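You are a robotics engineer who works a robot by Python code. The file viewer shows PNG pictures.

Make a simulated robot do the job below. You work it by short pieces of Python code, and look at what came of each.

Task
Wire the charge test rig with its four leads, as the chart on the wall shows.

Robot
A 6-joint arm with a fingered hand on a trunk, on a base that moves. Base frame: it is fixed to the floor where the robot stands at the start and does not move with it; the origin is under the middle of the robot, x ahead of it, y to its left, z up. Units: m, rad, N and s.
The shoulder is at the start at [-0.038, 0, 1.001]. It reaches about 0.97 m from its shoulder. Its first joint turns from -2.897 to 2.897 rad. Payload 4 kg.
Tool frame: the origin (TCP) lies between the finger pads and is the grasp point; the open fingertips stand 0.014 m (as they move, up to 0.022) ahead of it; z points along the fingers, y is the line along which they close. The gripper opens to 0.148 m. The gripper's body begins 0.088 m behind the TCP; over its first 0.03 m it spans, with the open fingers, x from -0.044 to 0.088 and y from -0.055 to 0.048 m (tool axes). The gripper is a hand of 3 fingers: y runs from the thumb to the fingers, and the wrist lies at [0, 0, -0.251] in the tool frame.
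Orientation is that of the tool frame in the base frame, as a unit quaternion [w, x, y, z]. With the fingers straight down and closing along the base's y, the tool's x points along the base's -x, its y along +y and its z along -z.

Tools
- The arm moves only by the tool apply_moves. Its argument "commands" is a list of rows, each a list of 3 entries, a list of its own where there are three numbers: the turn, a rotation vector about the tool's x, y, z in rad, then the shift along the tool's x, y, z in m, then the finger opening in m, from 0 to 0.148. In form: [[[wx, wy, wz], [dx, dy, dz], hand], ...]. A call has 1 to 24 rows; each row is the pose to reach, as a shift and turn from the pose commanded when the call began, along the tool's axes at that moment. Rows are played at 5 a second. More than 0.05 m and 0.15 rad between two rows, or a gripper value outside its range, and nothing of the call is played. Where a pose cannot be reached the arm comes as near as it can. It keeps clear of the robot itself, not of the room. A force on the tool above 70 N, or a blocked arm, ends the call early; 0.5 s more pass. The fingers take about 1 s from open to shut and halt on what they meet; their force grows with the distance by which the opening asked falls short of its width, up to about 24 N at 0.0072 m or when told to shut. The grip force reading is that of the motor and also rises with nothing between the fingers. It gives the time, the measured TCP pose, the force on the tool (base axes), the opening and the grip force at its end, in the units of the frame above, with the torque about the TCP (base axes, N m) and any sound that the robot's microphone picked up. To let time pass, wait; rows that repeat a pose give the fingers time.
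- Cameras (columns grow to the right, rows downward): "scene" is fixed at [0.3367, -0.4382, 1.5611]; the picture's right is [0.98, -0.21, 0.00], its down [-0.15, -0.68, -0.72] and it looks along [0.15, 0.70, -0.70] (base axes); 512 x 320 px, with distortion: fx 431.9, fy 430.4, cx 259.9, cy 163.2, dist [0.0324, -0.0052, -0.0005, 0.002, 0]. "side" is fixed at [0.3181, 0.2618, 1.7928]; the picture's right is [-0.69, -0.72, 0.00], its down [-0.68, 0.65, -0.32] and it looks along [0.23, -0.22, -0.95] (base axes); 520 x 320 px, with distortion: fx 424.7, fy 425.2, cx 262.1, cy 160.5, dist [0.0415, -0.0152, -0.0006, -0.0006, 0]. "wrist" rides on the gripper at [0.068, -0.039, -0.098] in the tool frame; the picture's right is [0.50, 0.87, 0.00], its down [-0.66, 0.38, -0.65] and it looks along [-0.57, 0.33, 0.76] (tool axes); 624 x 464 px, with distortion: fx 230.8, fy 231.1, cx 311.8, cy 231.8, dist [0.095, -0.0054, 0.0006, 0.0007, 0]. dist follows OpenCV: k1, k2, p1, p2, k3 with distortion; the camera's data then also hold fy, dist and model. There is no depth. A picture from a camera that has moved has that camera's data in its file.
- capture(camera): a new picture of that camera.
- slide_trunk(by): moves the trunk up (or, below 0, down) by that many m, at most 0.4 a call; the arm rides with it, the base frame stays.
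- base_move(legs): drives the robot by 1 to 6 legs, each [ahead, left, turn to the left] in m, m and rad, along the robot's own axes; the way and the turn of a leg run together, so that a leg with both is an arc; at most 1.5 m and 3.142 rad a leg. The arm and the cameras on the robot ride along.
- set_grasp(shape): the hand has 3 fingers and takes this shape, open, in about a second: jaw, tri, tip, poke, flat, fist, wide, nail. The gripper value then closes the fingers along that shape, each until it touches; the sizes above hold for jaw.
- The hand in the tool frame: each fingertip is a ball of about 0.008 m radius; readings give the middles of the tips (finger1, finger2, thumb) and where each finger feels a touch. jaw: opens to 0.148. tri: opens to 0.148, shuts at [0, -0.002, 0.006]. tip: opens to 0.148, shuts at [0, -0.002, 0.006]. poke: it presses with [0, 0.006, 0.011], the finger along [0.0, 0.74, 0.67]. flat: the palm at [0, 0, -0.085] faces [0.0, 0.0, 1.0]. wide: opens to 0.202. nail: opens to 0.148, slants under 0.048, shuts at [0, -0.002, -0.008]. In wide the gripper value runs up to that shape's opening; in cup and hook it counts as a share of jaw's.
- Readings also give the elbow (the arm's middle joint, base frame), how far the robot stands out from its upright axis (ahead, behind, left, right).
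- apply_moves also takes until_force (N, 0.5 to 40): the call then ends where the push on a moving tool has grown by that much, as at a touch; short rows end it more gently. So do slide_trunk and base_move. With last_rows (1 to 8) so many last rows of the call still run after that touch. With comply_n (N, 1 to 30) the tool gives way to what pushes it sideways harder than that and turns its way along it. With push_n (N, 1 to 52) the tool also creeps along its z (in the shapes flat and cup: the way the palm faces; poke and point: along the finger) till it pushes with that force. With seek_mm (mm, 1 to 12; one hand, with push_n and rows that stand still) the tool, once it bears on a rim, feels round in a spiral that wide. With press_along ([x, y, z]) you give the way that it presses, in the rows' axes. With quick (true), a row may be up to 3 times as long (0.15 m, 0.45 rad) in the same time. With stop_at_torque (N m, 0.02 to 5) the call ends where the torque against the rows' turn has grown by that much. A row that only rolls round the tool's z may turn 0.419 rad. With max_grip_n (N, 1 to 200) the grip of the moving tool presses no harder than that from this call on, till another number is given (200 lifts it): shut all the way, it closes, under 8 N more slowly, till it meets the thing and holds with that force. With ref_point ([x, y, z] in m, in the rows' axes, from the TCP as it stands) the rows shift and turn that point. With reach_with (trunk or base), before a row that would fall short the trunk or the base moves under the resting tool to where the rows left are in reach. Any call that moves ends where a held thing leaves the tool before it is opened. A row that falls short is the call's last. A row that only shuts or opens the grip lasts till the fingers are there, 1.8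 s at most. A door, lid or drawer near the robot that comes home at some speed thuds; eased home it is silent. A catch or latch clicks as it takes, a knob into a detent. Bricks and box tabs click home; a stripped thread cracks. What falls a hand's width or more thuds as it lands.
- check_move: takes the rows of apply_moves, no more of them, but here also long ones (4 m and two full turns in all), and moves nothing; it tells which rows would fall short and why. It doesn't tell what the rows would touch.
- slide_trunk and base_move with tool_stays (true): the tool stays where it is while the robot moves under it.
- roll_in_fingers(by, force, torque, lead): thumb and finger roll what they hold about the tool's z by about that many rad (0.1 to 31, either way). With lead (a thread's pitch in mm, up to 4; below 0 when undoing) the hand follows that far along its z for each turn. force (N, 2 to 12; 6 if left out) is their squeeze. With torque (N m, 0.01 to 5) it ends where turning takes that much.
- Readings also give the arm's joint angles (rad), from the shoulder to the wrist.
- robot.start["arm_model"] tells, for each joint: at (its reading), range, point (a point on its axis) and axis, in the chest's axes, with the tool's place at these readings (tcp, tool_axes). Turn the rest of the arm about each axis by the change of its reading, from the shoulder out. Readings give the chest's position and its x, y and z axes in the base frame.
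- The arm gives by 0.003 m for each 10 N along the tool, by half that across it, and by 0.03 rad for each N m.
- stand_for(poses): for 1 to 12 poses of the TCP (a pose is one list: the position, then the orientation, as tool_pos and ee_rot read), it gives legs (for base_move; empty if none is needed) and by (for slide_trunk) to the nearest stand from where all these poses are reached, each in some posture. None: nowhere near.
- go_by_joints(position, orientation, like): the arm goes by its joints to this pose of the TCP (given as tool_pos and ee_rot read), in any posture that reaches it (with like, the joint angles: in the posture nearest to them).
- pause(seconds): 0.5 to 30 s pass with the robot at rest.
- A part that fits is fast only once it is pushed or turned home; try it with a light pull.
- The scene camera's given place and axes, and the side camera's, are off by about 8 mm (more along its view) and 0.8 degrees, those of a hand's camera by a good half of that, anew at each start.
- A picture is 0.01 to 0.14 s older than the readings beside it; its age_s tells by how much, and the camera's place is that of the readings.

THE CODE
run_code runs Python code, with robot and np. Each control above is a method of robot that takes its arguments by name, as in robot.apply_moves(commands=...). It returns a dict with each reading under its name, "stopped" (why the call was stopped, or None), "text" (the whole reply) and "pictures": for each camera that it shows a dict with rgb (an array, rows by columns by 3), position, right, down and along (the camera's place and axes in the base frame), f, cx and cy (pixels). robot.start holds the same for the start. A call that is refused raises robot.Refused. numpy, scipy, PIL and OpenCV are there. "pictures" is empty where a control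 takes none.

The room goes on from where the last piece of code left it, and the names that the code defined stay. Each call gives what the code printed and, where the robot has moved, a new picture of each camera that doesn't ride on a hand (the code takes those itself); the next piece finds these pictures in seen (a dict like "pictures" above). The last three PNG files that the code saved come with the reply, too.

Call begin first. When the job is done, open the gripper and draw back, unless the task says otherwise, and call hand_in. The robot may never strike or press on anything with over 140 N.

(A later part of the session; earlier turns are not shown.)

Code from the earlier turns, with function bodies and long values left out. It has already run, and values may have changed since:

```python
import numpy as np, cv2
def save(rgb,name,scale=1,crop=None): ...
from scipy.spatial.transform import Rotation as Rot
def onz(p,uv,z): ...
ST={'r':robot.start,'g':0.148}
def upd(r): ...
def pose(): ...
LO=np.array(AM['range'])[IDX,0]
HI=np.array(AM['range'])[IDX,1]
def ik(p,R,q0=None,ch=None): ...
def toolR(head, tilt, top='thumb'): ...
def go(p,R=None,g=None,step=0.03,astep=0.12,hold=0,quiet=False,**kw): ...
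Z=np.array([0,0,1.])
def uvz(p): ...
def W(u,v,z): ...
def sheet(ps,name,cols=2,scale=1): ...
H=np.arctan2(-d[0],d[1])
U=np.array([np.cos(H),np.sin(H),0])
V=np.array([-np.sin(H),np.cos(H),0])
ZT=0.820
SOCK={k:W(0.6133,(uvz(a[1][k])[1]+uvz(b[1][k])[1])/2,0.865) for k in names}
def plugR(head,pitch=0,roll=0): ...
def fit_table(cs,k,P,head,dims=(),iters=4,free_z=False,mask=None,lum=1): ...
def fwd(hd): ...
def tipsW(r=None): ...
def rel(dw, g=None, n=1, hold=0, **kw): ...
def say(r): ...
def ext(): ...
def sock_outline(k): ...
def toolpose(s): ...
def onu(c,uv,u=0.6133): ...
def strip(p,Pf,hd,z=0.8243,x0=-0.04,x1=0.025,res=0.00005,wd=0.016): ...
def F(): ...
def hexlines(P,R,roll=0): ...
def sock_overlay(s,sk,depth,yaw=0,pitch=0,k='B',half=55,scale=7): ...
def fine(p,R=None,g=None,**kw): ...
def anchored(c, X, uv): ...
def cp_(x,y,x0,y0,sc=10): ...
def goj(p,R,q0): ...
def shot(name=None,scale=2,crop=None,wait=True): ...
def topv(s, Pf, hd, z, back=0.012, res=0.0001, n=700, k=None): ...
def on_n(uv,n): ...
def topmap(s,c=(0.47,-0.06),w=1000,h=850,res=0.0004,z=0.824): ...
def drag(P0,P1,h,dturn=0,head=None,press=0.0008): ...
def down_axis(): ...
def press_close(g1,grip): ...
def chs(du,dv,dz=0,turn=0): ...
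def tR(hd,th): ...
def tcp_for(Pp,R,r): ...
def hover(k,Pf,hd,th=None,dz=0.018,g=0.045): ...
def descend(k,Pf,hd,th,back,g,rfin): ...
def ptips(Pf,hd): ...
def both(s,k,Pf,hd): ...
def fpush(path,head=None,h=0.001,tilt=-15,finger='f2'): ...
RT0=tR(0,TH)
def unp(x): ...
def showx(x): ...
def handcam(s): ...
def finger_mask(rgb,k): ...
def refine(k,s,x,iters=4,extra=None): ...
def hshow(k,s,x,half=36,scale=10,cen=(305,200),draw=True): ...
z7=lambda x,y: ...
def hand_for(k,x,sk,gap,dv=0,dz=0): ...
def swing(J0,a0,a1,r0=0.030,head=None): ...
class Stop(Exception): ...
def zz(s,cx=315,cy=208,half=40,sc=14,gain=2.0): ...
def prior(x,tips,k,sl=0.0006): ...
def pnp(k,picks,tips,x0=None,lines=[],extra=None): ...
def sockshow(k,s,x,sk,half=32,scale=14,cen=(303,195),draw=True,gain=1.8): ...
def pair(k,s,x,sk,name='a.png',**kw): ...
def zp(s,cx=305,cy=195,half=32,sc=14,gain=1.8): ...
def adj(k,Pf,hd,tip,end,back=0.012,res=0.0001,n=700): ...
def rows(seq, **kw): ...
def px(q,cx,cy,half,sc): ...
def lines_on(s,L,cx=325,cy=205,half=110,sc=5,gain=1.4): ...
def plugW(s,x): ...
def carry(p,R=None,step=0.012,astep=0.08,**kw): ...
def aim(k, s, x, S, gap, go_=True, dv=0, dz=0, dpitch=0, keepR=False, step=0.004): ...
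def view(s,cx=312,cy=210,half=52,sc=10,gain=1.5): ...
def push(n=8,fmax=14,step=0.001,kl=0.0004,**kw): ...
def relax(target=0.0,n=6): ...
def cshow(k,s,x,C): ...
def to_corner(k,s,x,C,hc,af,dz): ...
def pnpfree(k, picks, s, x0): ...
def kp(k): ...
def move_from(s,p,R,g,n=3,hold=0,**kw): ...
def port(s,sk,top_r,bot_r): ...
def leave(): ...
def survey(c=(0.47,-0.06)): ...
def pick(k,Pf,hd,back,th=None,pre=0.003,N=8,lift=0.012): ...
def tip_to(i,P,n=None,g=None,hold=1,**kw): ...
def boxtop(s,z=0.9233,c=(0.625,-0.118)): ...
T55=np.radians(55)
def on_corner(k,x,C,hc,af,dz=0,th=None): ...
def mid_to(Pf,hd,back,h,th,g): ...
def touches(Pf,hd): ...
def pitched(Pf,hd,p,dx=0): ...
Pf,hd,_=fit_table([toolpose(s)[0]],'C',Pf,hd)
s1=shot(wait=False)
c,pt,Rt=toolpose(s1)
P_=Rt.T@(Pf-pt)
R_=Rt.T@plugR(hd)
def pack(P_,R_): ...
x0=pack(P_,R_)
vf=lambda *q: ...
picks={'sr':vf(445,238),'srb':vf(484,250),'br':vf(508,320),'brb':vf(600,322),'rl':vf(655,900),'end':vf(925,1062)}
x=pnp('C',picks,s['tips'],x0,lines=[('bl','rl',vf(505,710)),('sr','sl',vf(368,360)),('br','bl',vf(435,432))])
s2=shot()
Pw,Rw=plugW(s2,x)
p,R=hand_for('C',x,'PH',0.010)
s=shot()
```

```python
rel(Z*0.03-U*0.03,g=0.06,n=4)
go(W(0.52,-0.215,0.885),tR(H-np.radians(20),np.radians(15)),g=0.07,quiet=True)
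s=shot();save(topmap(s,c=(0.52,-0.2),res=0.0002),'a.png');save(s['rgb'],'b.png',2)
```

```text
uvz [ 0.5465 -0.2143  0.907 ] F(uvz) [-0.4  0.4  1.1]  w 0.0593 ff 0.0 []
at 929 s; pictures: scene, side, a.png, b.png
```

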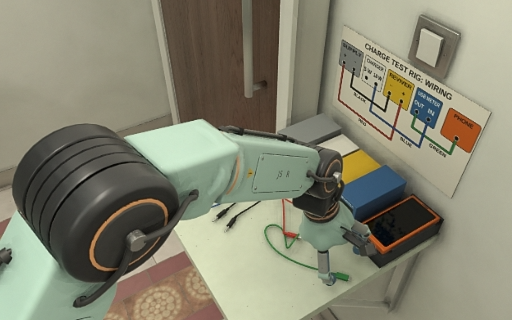

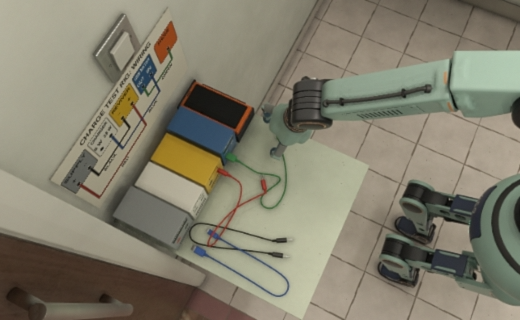

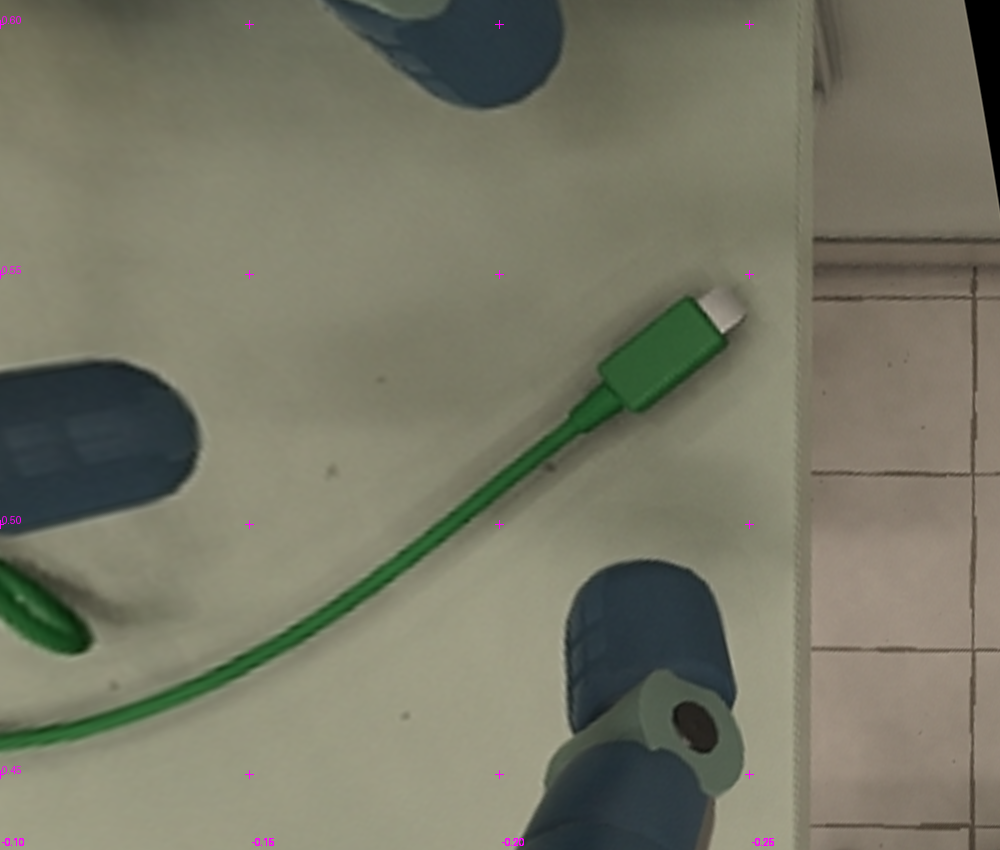

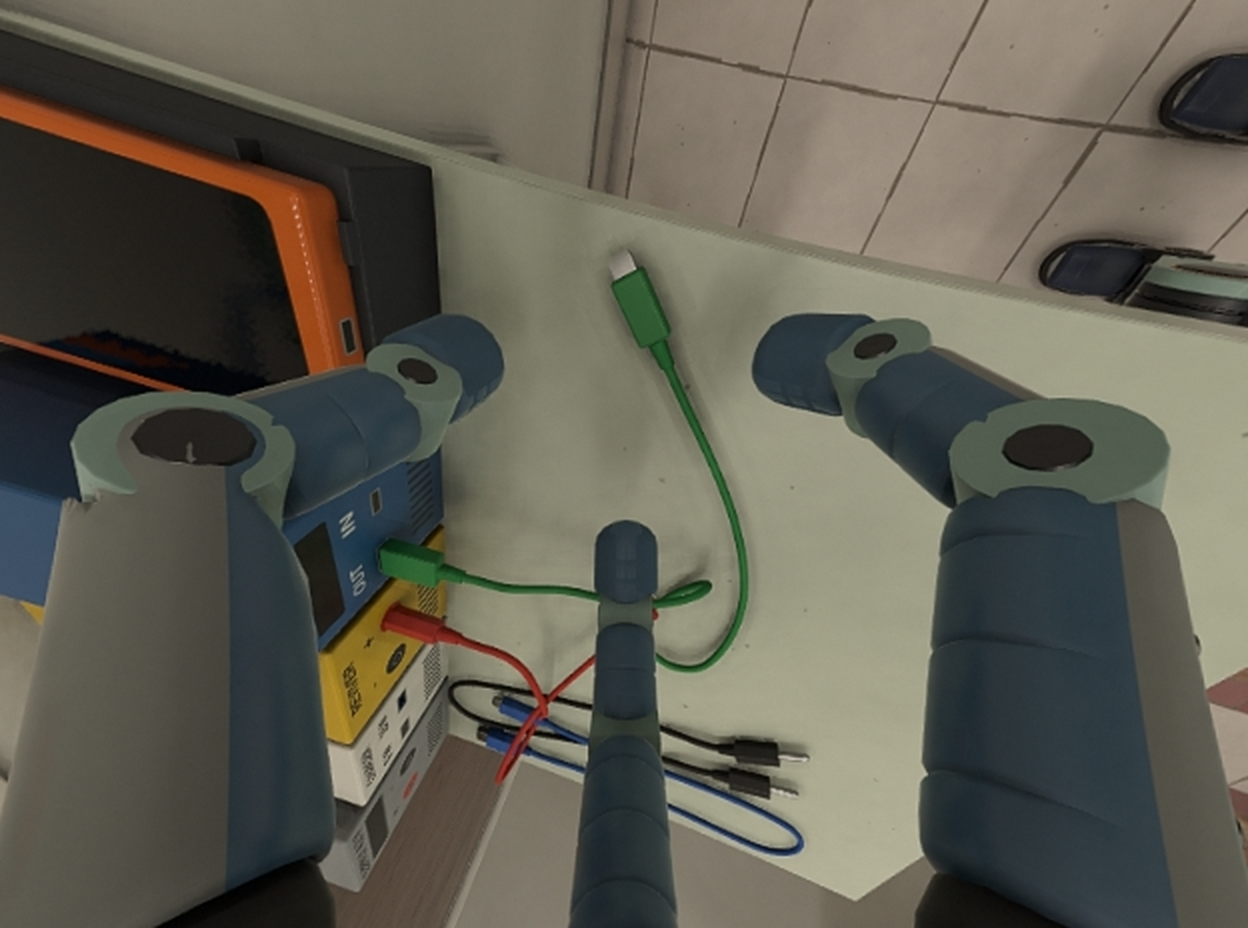

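```python
a_=topmap.f(735,300);b_=topmap.f(575,422)
d=(a_-b_)/np.linalg.norm(a_-b_);hd=np.arctan2(d[1],d[0]);Pf=a_-d*0.006;Pf[2]=ZT+0.0033
Pf,hd,_=fit_table([toolpose(s)[0]],'C',Pf,hd)
def rollR(hd,th,phi): return Rot.from_rotvec(fwd(hd)*phi).as_matrix()@tR(hd,th)
for hh in (0,-10,-20,-30):
  for th in (45,50):
    R=rollR(H+np.radians(hh),np.radians(th),np.radians(22));q,e=ik(W(0.5,-0.26,0.832),R);print(hh,th,q.round(2),round(e,4))
print(LO,HI)
for th in (45,50,55,60,65):
  for sk in ('PH','IN'):
    R=tR(H,np.radians(th));q,e=ik(SOCK[sk]-U*0.02+Z*0.01,R);print(sk,th,q.round(2),round(e,4))
```

```text
C uvz [ 0.5415 -0.2417  0.8233] head-H -50.6 {} n 51 med 0.34 
0 45 [ 0.05  0.4   0.    2.19 -0.63 -0.54 -2.33] 0.0
0 50 [ 0.04  0.42  0.    2.23 -0.46 -0.66 -2.49] 0.0
-10 45 [-0.03  0.39  0.    2.22 -0.23 -0.52 -2.53] 0.0
-10 50 [-0.05  0.41  0.    2.26 -0.09 -0.65 -2.64] 0.0
-20 45 [-0.11  0.39  0.    2.22  0.19 -0.52 -2.74] 0.0
-20 50 [-0.14  0.42  0.    2.25  0.28 -0.66 -2.79] 0.0
-30 45 [-0.2   0.4   0.    2.19  0.59 -0.55 -2.93] 0.0
-30 50 [-0.23  0.43  0.    2.21 -2.51  0.69  0.21] 0.0
[-2.8623 -1.4661  0.0349 -2.8623 -2.0071 -3.002 ] [2.8623 2.0595 2.5656 2.8623 2.0071 3.002 ]
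PH 45 [-0.19  0.45  0.    1.82 -2.1   0.18 -0.92] 0.0
IN 45 [-0.32  0.48  0.    1.76 -1.76  0.27 -1.19] 0.0
PH 50 [-0.19  0.45  0.    1.88 -2.52  0.3  -0.5 ] 0.0
IN 50 [-0.32  0.49  0.    1.82 -2.17  0.35 -0.78] 0.0
PH 55 [-0.2   0.46  0.    1.93 -2.69  0.43 -0.33] 0.0
IN 55 [-0.33  0.5   0.    1.87 -2.4   0.46 -0.54] 0.0
PH 60 [-0.1   0.47  0.    1.97 -0.06 -0.53 -3.  ] 0.044
IN 60 [-0.34  0.52  0.    1.91 -2.54  0.59 -0.4 ] 0.0
PH 65 [-0.1   0.5   0.    2.01 -0.05 -0.68 -3.  ] 0.0476
IN 65 [-0.34  0.55  0.    1.94 -2.62  0.72 -0.32] 0.0
at 929 s; pictures: none, as the robot has not moved
```

```python
q0=np.array([0,0.45,0,1.9,-1.6,0.6,-1.0])
for du,dv in ((0,-0.15),(0,-0.22),(0.05,-0.25),(0.08,-0.32)):
    print('base shift',du,dv)
    sh=-U*du-V*dv
    for nm,p,R in [('edge-10',W(0.5,-0.26,0.832),rollR(H-np.radians(10),np.radians(50),np.radians(22))),('edge-25',W(0.5,-0.26,0.832),rollR(H-np.radians(25),np.radians(50),np.radians(22))),
        ('pick-50',W(0.52,-0.23,0.835),tR(H-np.radians(50),T55)),('flat+5',W(0.5,-0.255,0.835),tR(H+np.radians(5),T55)),
        ('PH50',SOCK['PH']-U*0.02+Z*0.01,tR(H,np.radians(50))),('PH65',SOCK['PH']-U*0.02+Z*0.01,tR(H,np.radians(65))),('IN60',SOCK['IN']-U*0.02+Z*0.01,tR(H,np.radians(60))),('S+',SOCK['S+']-U*0.02+Z*0.01,tR(H,np.radians(60))),('survey',W(0.39,-0.06,1.0),toolR(H,0,'f2'))]:
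        q,e=ik(p+sh,R,q0=q0);print('  ',nm,q[[0,1,3,4,5,6]].round(2),round(e,4))
```

```text
base shift 0 -0.15
   edge-10 [-0.42  0.47  2.13 -2.65  0.63  0.19] 0.0
   edge-25 [-0.53  0.52  2.05 -2.16  0.72 -0.01] 0.0
   pick-50 [-0.69  0.82  1.38 -1.22  1.22 -0.85] 0.0
   flat+5 [-0.46  0.48  2.13 -2.57  0.68 -0.32] 0.0
   PH50 [-0.48  0.56  1.69 -1.83  0.43 -1.04] 0.0
   PH65 [-0.5   0.61  1.81 -2.37  0.73 -0.49] 0.0
   IN60 [-0.6   0.66  1.64 -2.04  0.65 -0.78] 0.0
   S+ [-0.89  1.26  0.45 -1.25  0.89 -1.67] 0.0
   survey [-0.76  0.54  1.09 -0.13  1.37 -0.26] 0.0
base shift 0 -0.22
   edge-10 [-0.57  0.53  2.02 -2.4   0.63  0.03] 0.0
   edge-25 [-0.66  0.59  1.91 -1.95  0.75 -0.15] 0.0
   pick-50 [-0.77  0.95  1.12 -1.14  1.34 -0.95] 0.0
   flat+5 [-0.6   0.55  2.01 -2.33  0.68 -0.47] 0.0
   PH50 [-0.59  0.64  1.54 -1.61  0.51 -1.21] 0.0
   PH65 [-0.61  0.69  1.66 -2.17  0.75 -0.65] 0.0
   IN60 [-0.7   0.76  1.45 -1.84  0.69 -0.96] 0.0
   S+ [-0.94  1.38  0.21 -1.19  0.89 -1.77] 0.0416
   survey [-0.84  0.75  0.73 -0.14  1.54 -0.2 ] 0.0
base shift 0.05 -0.25
   edge-10 [-0.69  0.51  2.1  -2.29  0.71  0.03] 0.0
   edge-25 [-0.78  0.58  1.97 -1.88  0.83 -0.12] 0.0
   pick-50 [-0.86  0.93  1.19 -1.12  1.39 -0.87] 0.0
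   flat+5 [-0.72  0.53  2.08 -2.23  0.77 -0.47] 0.0
   PH50 [-0.68  0.61  1.64 -1.64  0.59 -1.1 ] 0.0
   PH65 [-0.71  0.66  1.74 -2.11  0.84 -0.63] 0.0
   IN60 [-0.79  0.74  1.52 -1.81  0.77 -0.91] 0.0
   S+ [-1.01  1.39  0.21 -1.22  0.96 -1.73] 0.0389
   survey [-0.93  0.71  0.83 -0.15  1.49 -0.1 ] 0.0
base shift 0.08 -0.32
   edge-10 [-0.85  0.57  2.   -2.07  0.76 -0.09] 0.0
   edge-25 [-0.92  0.65  1.85 -1.7   0.9  -0.21] 0.0
   pick-50 [-0.96  1.06  0.95 -1.06  1.52 -0.93] 0.0
   flat+5 [-0.87  0.59  1.98 -2.02  0.81 -0.58] 0.0
   PH50 [-0.81  0.68  1.53 -1.51  0.69 -1.17] 0.0
   PH65 [-0.85  0.73  1.63 -1.94  0.9  -0.74] 0.0
   IN60 [-0.91  0.83  1.37 -1.67  0.85 -1.03] 0.0
   S+ [-1.08  1.41  0.21 -1.24  0.95 -1.68] 0.0762
   survey [-1.03  1.04  0.21 -0.17  1.79 -0.05] 0.0008
at 929 s; pictures: none, as the robot has not moved
```

```python
rel(Z*0.06,n=3)
r=upd(robot.base_move(legs=[[0,-0.17,0]]));say(r);print(r['robot x, y, heading'])
go(W(0.50,-0.25,0.93),tR(H-np.radians(30),np.radians(30)),quiet=True)
go(W(0.505,-0.235,0.875),tR(H-np.radians(40),np.radians(45)),g=0.06,quiet=True);print(ST['r']['joint angles'])
s=shot();Pf,hd,_=fit_table([toolpose(s)[0]],'C',Pf,hd)
sheet(both(s,'C',Pf,hd),'b.png')
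save(topmap(s,c=(0.52,-0.22),res=0.0002,z=0.820),'a.png')
```

```text
uvz [ 0.5191 -0.2153  0.9453] F(uvz) [-0.3  0.1 -0.3]  w 0.0691 ff 0.0 []
  uvz [ 0.5198 -0.387   0.9447] F(uvz) [0.6 0.7 0.5]  w 0.0691 ff 0.0 []
[0.1273, -0.4648, 0.349]
[-0.688, 0.621, 0.0, 1.539, -1.129, 1.025, -1.038]
C uvz [ 0.5411 -0.2424  0.8233] head-H -51.7 {} n 39 med 0.09
at 935 s; pictures: scene, side, b.png, a.png
```

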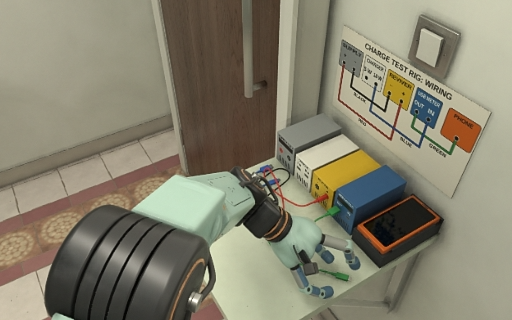

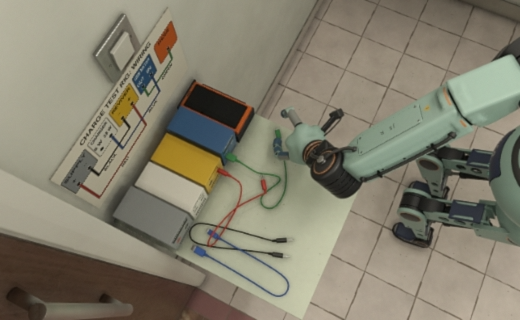

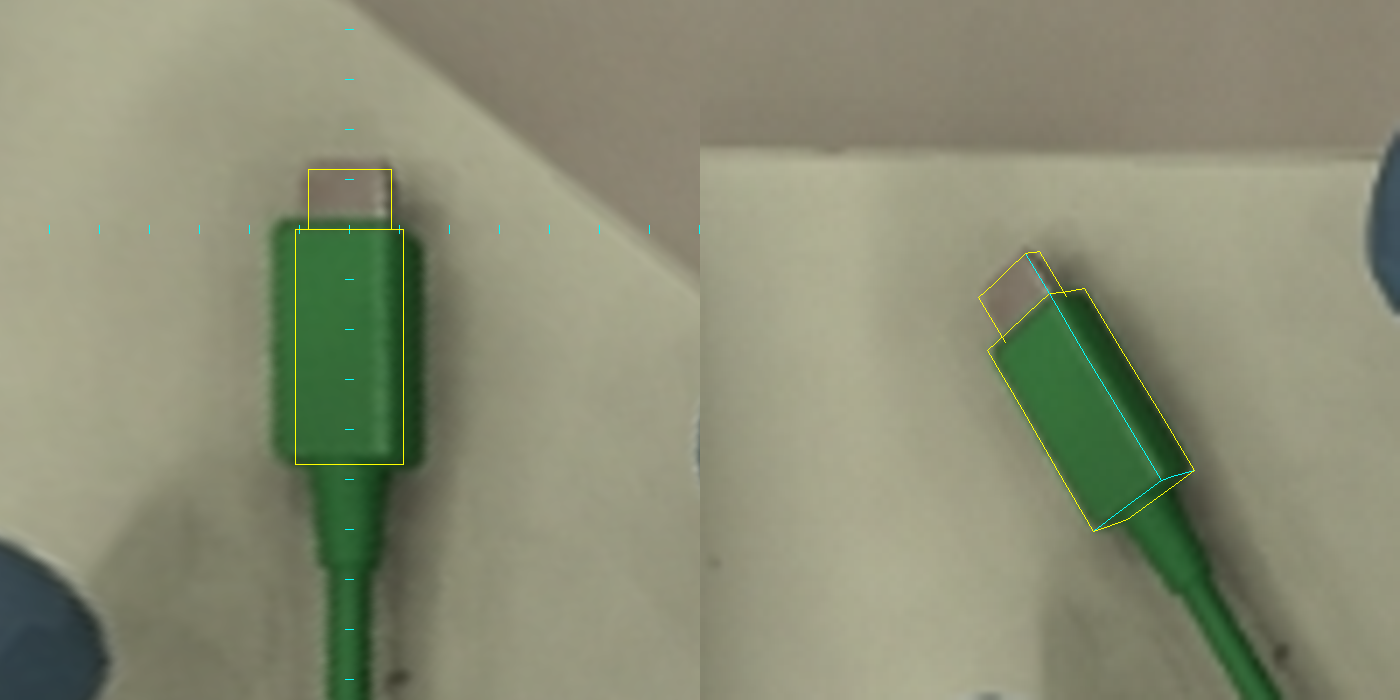

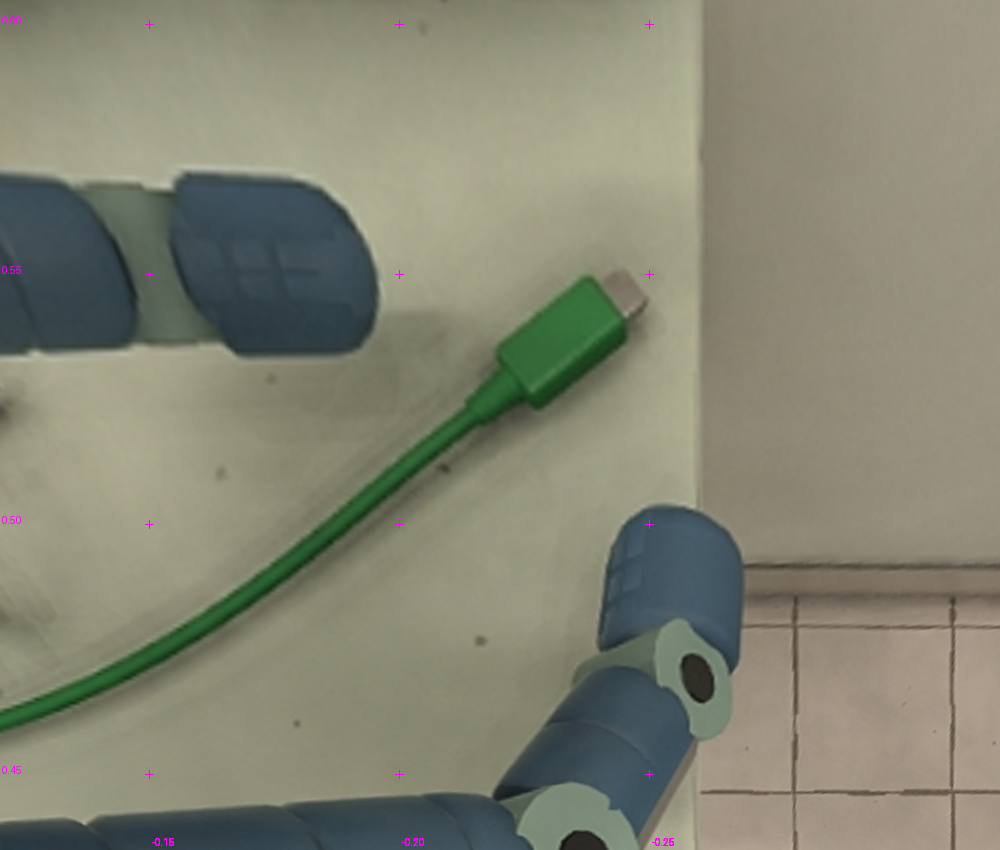

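```python
VE=-0.2602
s0=descend('C',Pf,hd,T55,0.015,0.018,0.012)
rows([(-Z*0.002,0.018),(-Z*0.003,0.014),(-Z*0.003,0.006),(-Z*0.003,0.006)],max_grip_n=5);ptips(Pf,hd);touches(Pf,hd)
rows([(Z*0.001,0.006),(Z*0.002,0.006)]);ptips(Pf,hd)
s=shot(wait=False)
c,pt,Rt=toolpose(s);x0=pack(Rt.T@(Pf+Z*0.002-pt),Rt.T@plugR(hd));showx(x0)
sheet([view(s,cx=318,cy=210,half=42,sc=10,gain=1.3),hshow('C',s,x0,half=42,scale=10,cen=(318,210))],'a.png')
```

```text
! ['touch: [[0.0163, 0.0149, 0.011], [-0.017, 0.0142, 0.0116], -]']
  uvz [ 0.5298 -0.229   0.8377] F(uvz) [-0.2  0.6  1.8] mean w 0.0177 ff 0.0 ['touch: [[0.0166, 0.0145, 0.0112], [-0.017, 0.0147, 0.0107], -]']
  tips in plug frame mm [[-17.1, -14.4, 7.6], [-17.3, 12.6, 6.9], [-2.3, 0.4, 27.7]]
  uvz [ 0.5304 -0.2292  0.8352] F(uvz) [0.1 0.9 1.2] mean w 0.0149 ff 4.7 ['touch: [[0.0066, 0.0059, 0.006], [-0.0064, 0.0057, 0.0053], -]']
   tips [[10.6, 4.0, 4.2], [-12.9, 4.3, 4.3], [0.2, -10.1, 4.4]]
  tips in plug frame mm [[-15.7, -10.9, 9.5], [-16.0, 12.6, 9.2], [-7.5, -0.4, 21.0]]
  touches [[-15.3, -6.9, 6.9, 4.8], [-15.9, 6.1, 7.5, 6.7], '-']
  uvz [ 0.5289 -0.2297  0.8348] F(uvz) [0.5 0.1 0.7]  w 0.0149 ff 5.0 ['touch: [[0.0045, 0.0061, 0.0063], [-0.0073, 0.0058, 0.0051], -]']
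   tips [[10.6, 4.0, 4.2], [-11.4, 5.2, 4.1], [0.2, -10.1, 4.4]]
  tips in plug frame mm [[-16.2, -12.3, 9.1], [-17.2, 9.7, 8.2], [-8.1, -1.8, 20.6]]
  plug in hand: front face fwd/left/up mm [ 15.6   1.9 -12.4] yaw,pitch,roll deg [ -0.4 -10.1   0.1]
at 946 s; pictures: scene, side, a.png
```

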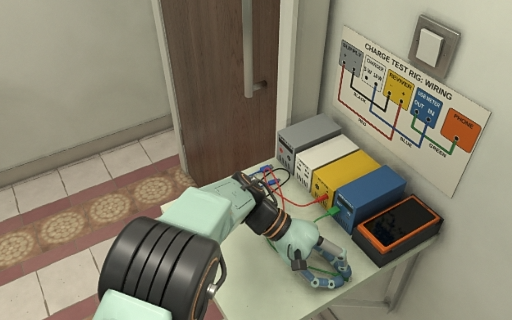

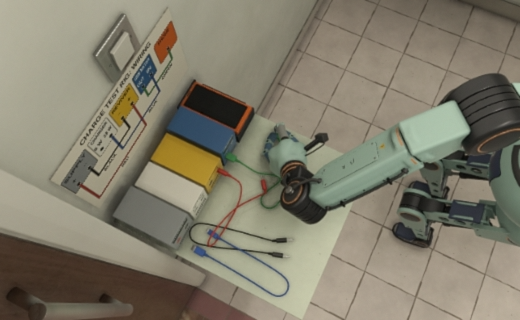

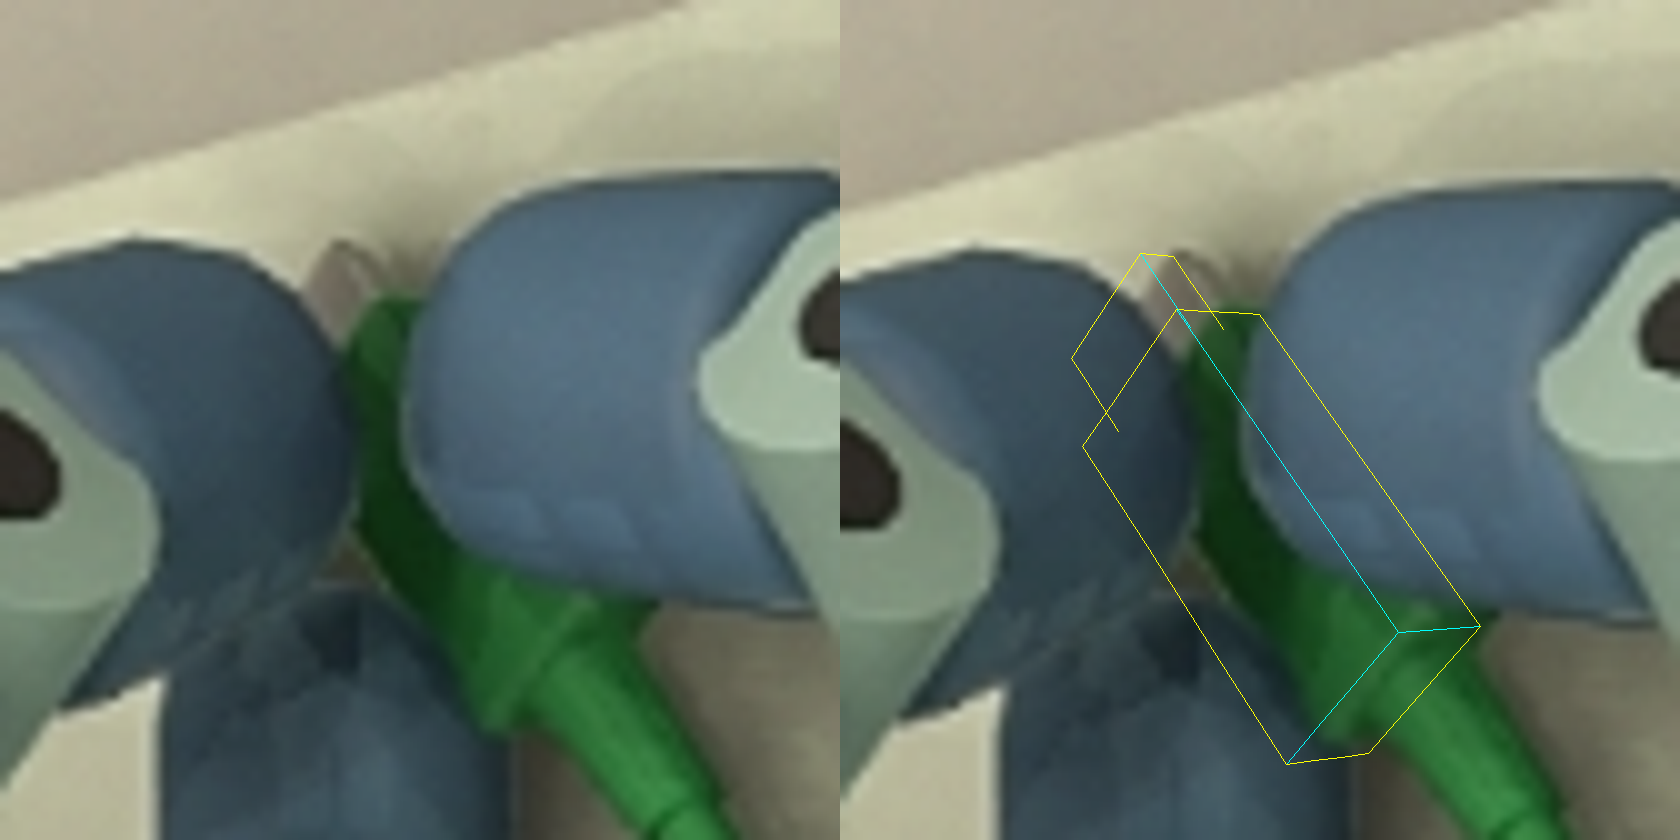

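```python
def midtool():
    t=np.array(ST['r']['fingertips']);return (t[0]+t[1])/2
def grip_to(P,R,mt=None,**kw):
    mt=midtool() if mt is None else mt
    return carry(P-R@mt,R,**kw)
mt=np.array([0,0.0045,0.0042])
zg=(pose()[0]+pose()[1]@mt)[2]+0.0012;print(zg)
grip_to(W(0.527,-0.243,zg),tR(H-np.radians(28),T55),mt,step=0.004,astep=0.07);say(ST['r'])
assert 'touch' in ST['r'] and ST['r']['gripper_width']>0.011
grip_to(W(0.532,-0.252,zg),tR(H-np.radians(5),T55),mt,step=0.004,astep=0.07);say(ST['r'])
s=shot(wait=False)
x0[1]=0;x0[2]=-0.0144
sheet([view(s,cx=318,cy=210,half=42,sc=10,gain=1.3),hshow('C',s,x0,half=42,scale=10,cen=(318,210))],'a.png');save(s['rgb'],'b.png',2)
```

```text
0.829905944386579
  uvz [ 0.5279 -0.2425  0.8384] F(uvz) [ 1.  -0.1  0.3]  w 0.0149 ff 4.7 ['touch: [[0.0042, 0.0061, 0.0063], [-0.0065, 0.0073, 0.006], -]']
  uvz [ 0.5301 -0.2529  0.8352] F(uvz) [-0.4 -0.3  0.8]  w 0.0149 ff 5.0 ['touch: [[0.0051, 0.0061, 0.0065], [-0.0071, 0.0071, 0.0051], -]']
at 951 s; pictures: scene, side, a.png, b.png
```

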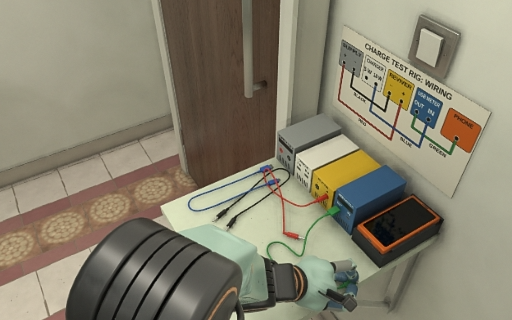

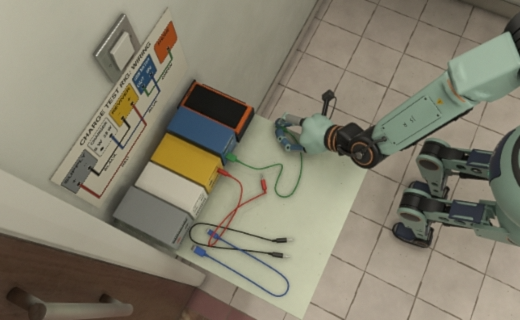

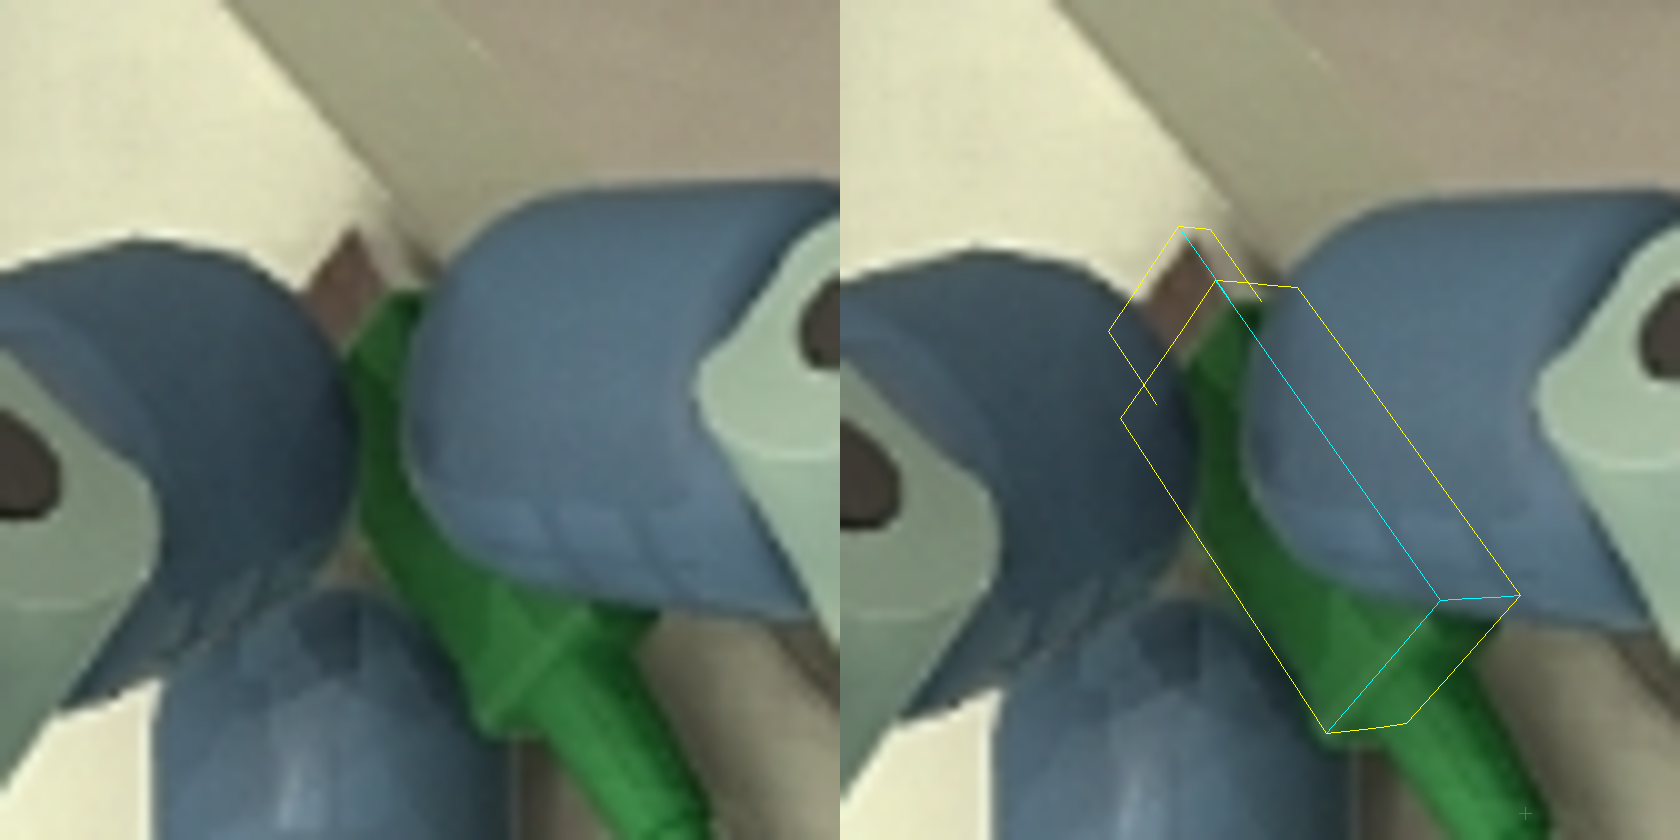

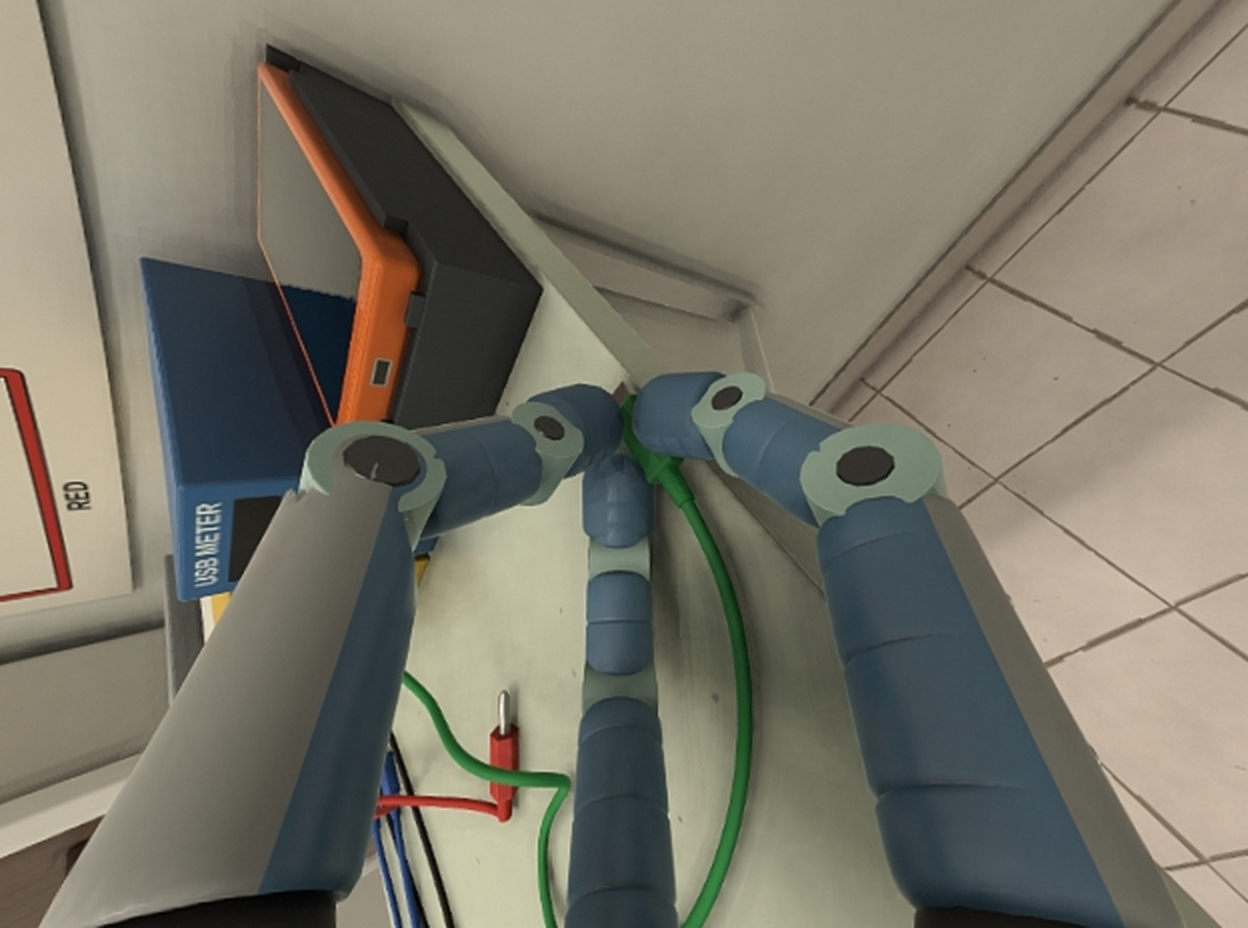

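```python
vf=lambda *q:px(q,318,210,42,10)
picks={'sr':vf(355,228),'br':vf(392,290),'rl':vf(484,728),'rrb':vf(660,612),'rr':vf(592,608)}
x=pnp('C',picks,s['tips'],x0,lines=[('bl','rl',vf(358,528)),('sr','sl',vf(305,290))])
Pw,Rw=plugW(s,x);print('tips in plug frame',((tipsW()-Pw)@Rw*1000).round(1).tolist(),uvz(Pw),uvz(Pw-Rw[:,0]*0.016),np.degrees(Rot.from_matrix(plugR(H).T@Rw).as_euler('ZYX')).round(1))
c=toolpose(s)[0]
for q in [(222,0),(300,95),(400,215),(755,620),(838,705)]: print(uvz(onz(c,vf(*q),ZT)))
print([uvz(t) for t in tipsW()])
save(hshow('C',s,x,half=48,scale=9,cen=(318,213)),'a.png')
```

```text
plug in hand: front face fwd/left/up mm [ 15.    0.5 -14.7] yaw,pitch,roll deg [ -1.6 -12.    3.6]
  res [-0.3  0.2 -0.4 -0.1 -0.8  0.   0.4 -0.1  0.4  0.2  0.4  0.2  0.1 -0.3
 -0.5  0.2]
  sd [0.4 0.5 0.7 0.9 1.  2.6]
tips in plug frame [[-15.6, -10.9, 5.8], [-16.1, 11.7, 4.7], [-8.1, 0.5, 16.7]] [ 0.547  -0.2541  0.8241] [ 0.5311 -0.2523  0.8246] [-6.4  1.8  4.1]
[ 0.5756 -0.2596  0.82  ]
[ 0.5658 -0.2593  0.82  ]
[ 0.5541 -0.2591  0.82  ]
[ 0.5195 -0.2592  0.82  ]
[ 0.513  -0.2596  0.82  ]
[array([ 0.5303, -0.2636,  0.8295]), array([ 0.5324, -0.241 ,  0.83  ]), array([ 0.5394, -0.2539,  0.841 ])]
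at 951 s; pictures: a.png
```

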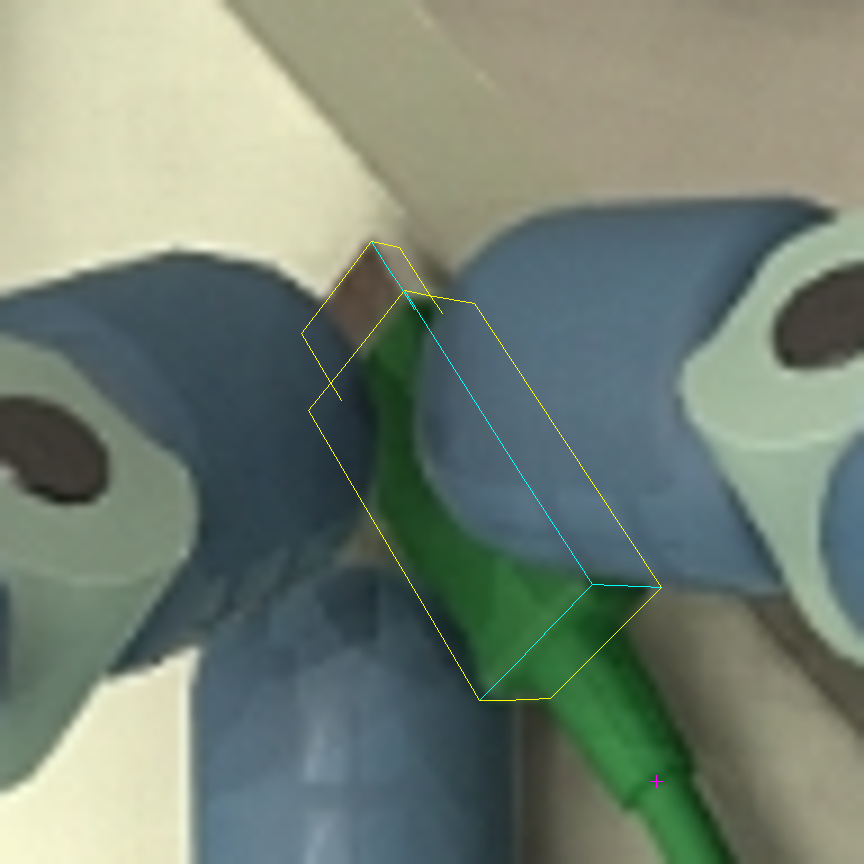

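```python
def roll_about(axis,ang,c_tool,shift=np.zeros(3),n=6,g=None,hold=0,**kw):
    R=pose()[1];w=R.T@axis*ang;g=ST['g'] if g is None else g;ST['g']=g
    rs=[[list(map(float,w*i/n)),list(map(float,c_tool-Rot.from_rotvec(w*i/n).apply(c_tool)+R.T@shift*i/n)),float(g)] for i in range(1,n+1)];rs+=[rs[-1]]*hold
    r=upd(robot.apply_moves(commands=rs,**kw));say(r);print('   tips uvz',[(uvz(t)*1000).round(1).tolist() for t in tipsW()]);return r
rel(-V*0.0041,n=2,hold=2)
print('   tips uvz',[(uvz(t)*1000).round(1).tolist() for t in tipsW()])
rel(-Z*0.0015,n=2,hold=2,max_grip_n=2.5)
print('   tips uvz',[(uvz(t)*1000).round(1).tolist() for t in tipsW()])
s1=shot(wait=False)
f2c=np.array([-0.0115,0.0048,0.0042]);hh=H-np.radians(5)
roll_about(fwd(hh),np.radians(11),f2c,shift=-V*0.0005,n=5,hold=2)
s2=shot(wait=False)
sheet([view(q,cx=318,cy=210,half=48,sc=8,gain=1.3) for q in (s1,s2)],'a.png')
```

```text
uvz [ 0.5301 -0.2559  0.8352] F(uvz) [-0.1  0.8  1. ] mean w 0.0149 ff 5.4 ['touch: [[0.0054, 0.0064, 0.006], [-0.0072, 0.006, 0.0046], -]']
   tips uvz [[530.3, -266.5, 829.5], [532.4, -243.9, 830.1], [538.4, -256.3, 842.1]]
  uvz [ 0.5303 -0.2555  0.8343] F(uvz) [0.1 0.5 3.8] mean w 0.0162 ff 2.1 ['touch: [[0.0048, 0.0048, 0.0048], [-0.0079, 0.0061, 0.0065], -]']
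   tips uvz [[530.5, -267.2, 827.8], [531.2, -242.5, 828.9], [541.5, -256.2, 842.5]]
  uvz [ 0.5306 -0.2563  0.8323] F(uvz) [0.9 0.4 2.4] mean w 0.0165 ff 2.5 ['touch: [[0.0055, 0.0063, 0.0049], [-0.008, 0.006, 0.0079], -]']
   tips uvz [[529.9, -266.2, 824.2], [532.5, -241.7, 828.3], [541.6, -258.4, 840.3]]
at 957 s; pictures: scene, side, a.png
```

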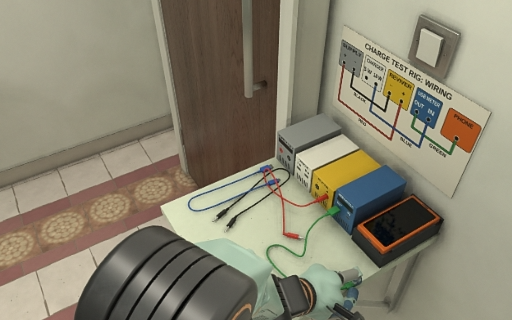

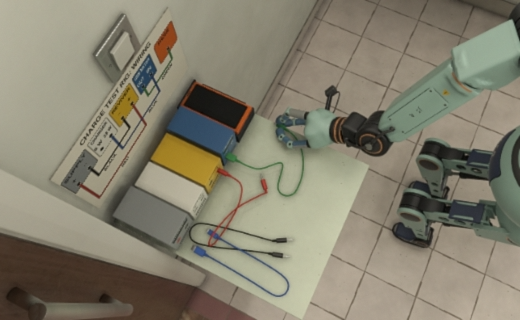

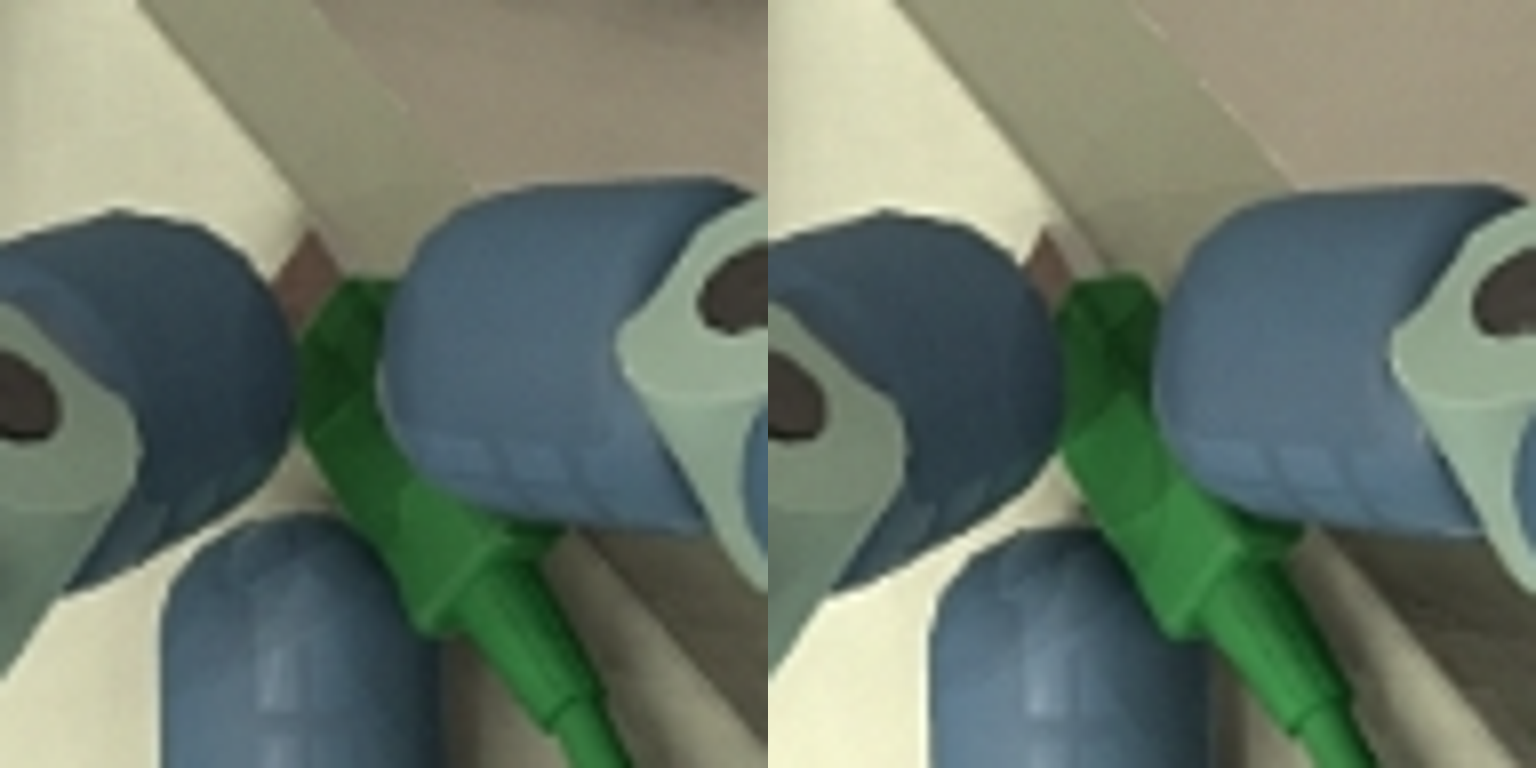

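```python
roll_about(fwd(hh),np.radians(11),f2c,shift=-V*0.0028,n=5,hold=2)
s=shot(wait=False)
save(view(s,cx=318,cy=210,half=48,sc=10,gain=1.3),'a.png')
```

```text
uvz [ 0.5292 -0.2596  0.8297] F(uvz) [ 0.8 -0.1  1.4] mean w 0.0165 ff 2.8 ['touch: [[0.0049, 0.0059, 0.0053], [-0.0088, 0.0058, 0.0077], -]']
   tips uvz [[528.8, -267.3, 820.2], [531.3, -244.5, 828.6], [540.1, -263.3, 837.4]]
at 961 s; pictures: scene, side, a.png
```

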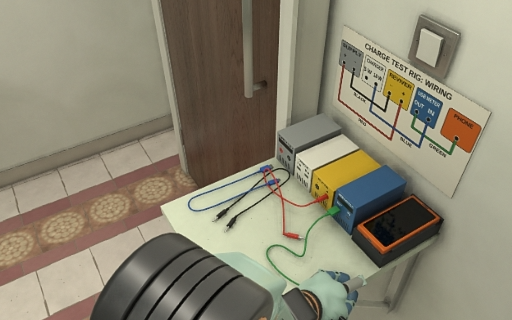

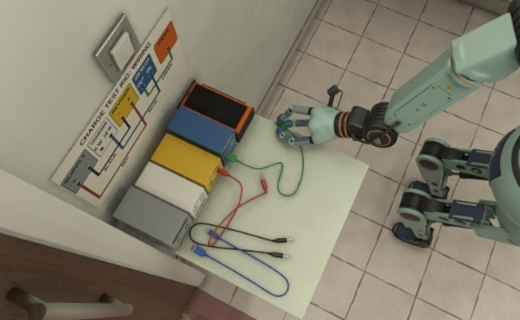

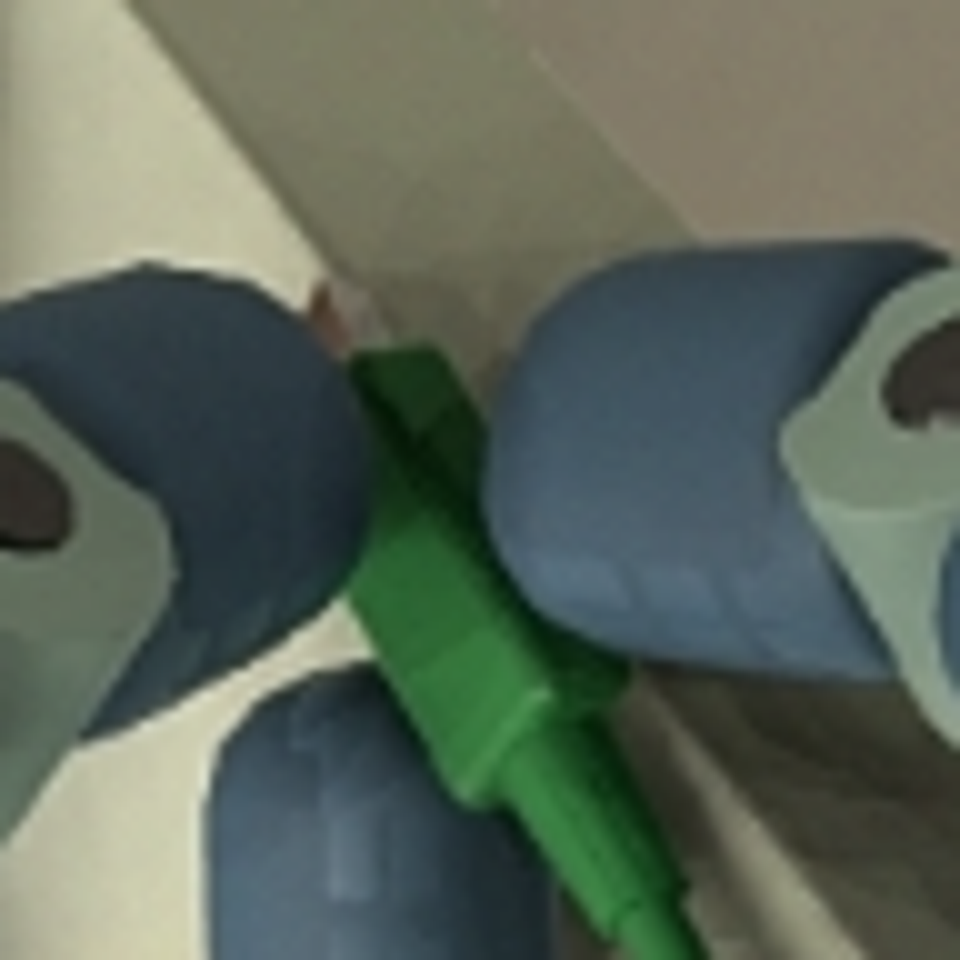

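```python
rows([(Z*0,0.006),(Z*0,0.006),(Z*0,0.006)],max_grip_n=9)
s1=shot(wait=False)
rows([(Z*0.003-V*0.0005,0.006),(Z*0.007,0.006),(Z*0.011+V*0.002,0.006),(Z*0.013+V*0.008,0.006),(Z*0.014+V*0.016,0.006),(Z*0.014+V*0.024,0.006)])
s2=shot(wait=False)
assert ST['r']['gripper_width']>0.010
grip_to(W(0.54,-0.222,0.838),tR(H,T55),mt,step=0.005,astep=0.06);say(ST['r'])
s=shot(wait=False)
sheet([view(q,cx=318,cy=210,half=42,sc=8,gain=1.3) for q in (s1,s2,s)],'a.png',cols=3)
```

```text
uvz [ 0.5312 -0.2599  0.8289] F(uvz) [0.5 0.1 1. ] mean w 0.0148 ff 9.1 ['touch: [[0.0051, 0.004, 0.0045], [-0.0069, 0.003, 0.003], [0.0, -0.0017, 0.0057]]']
   tips [[11.5, 4.9, 4.0], [-11.8, 3.0, 3.7], [0.2, -8.1, 2.2]]
  uvz [ 0.5301 -0.2366  0.843 ] F(uvz) [-0.6  0.4  1.6]  w 0.0138 ff 8.8 ['touch: [[0.006, 0.0033, 0.0048], [-0.0063, 0.0033, 0.0025], [-0.0001, -0.0013, 0.006]]']
   tips [[10.9, 2.4, 4.5], [-11.8, 3.0, 3.7], [0.1, -7.5, 3.1]]
  uvz [ 0.5393 -0.222   0.8434] F(uvz) [ 0.   0.  -0.4]  w 0.014 ff 9.2 ['touch: [[0.0047, 0.0043, 0.0042], [-0.0068, 0.0032, 0.0045], [0.0009, -0.0013, 0.0061]]']
at 967 s; pictures: scene, side
```

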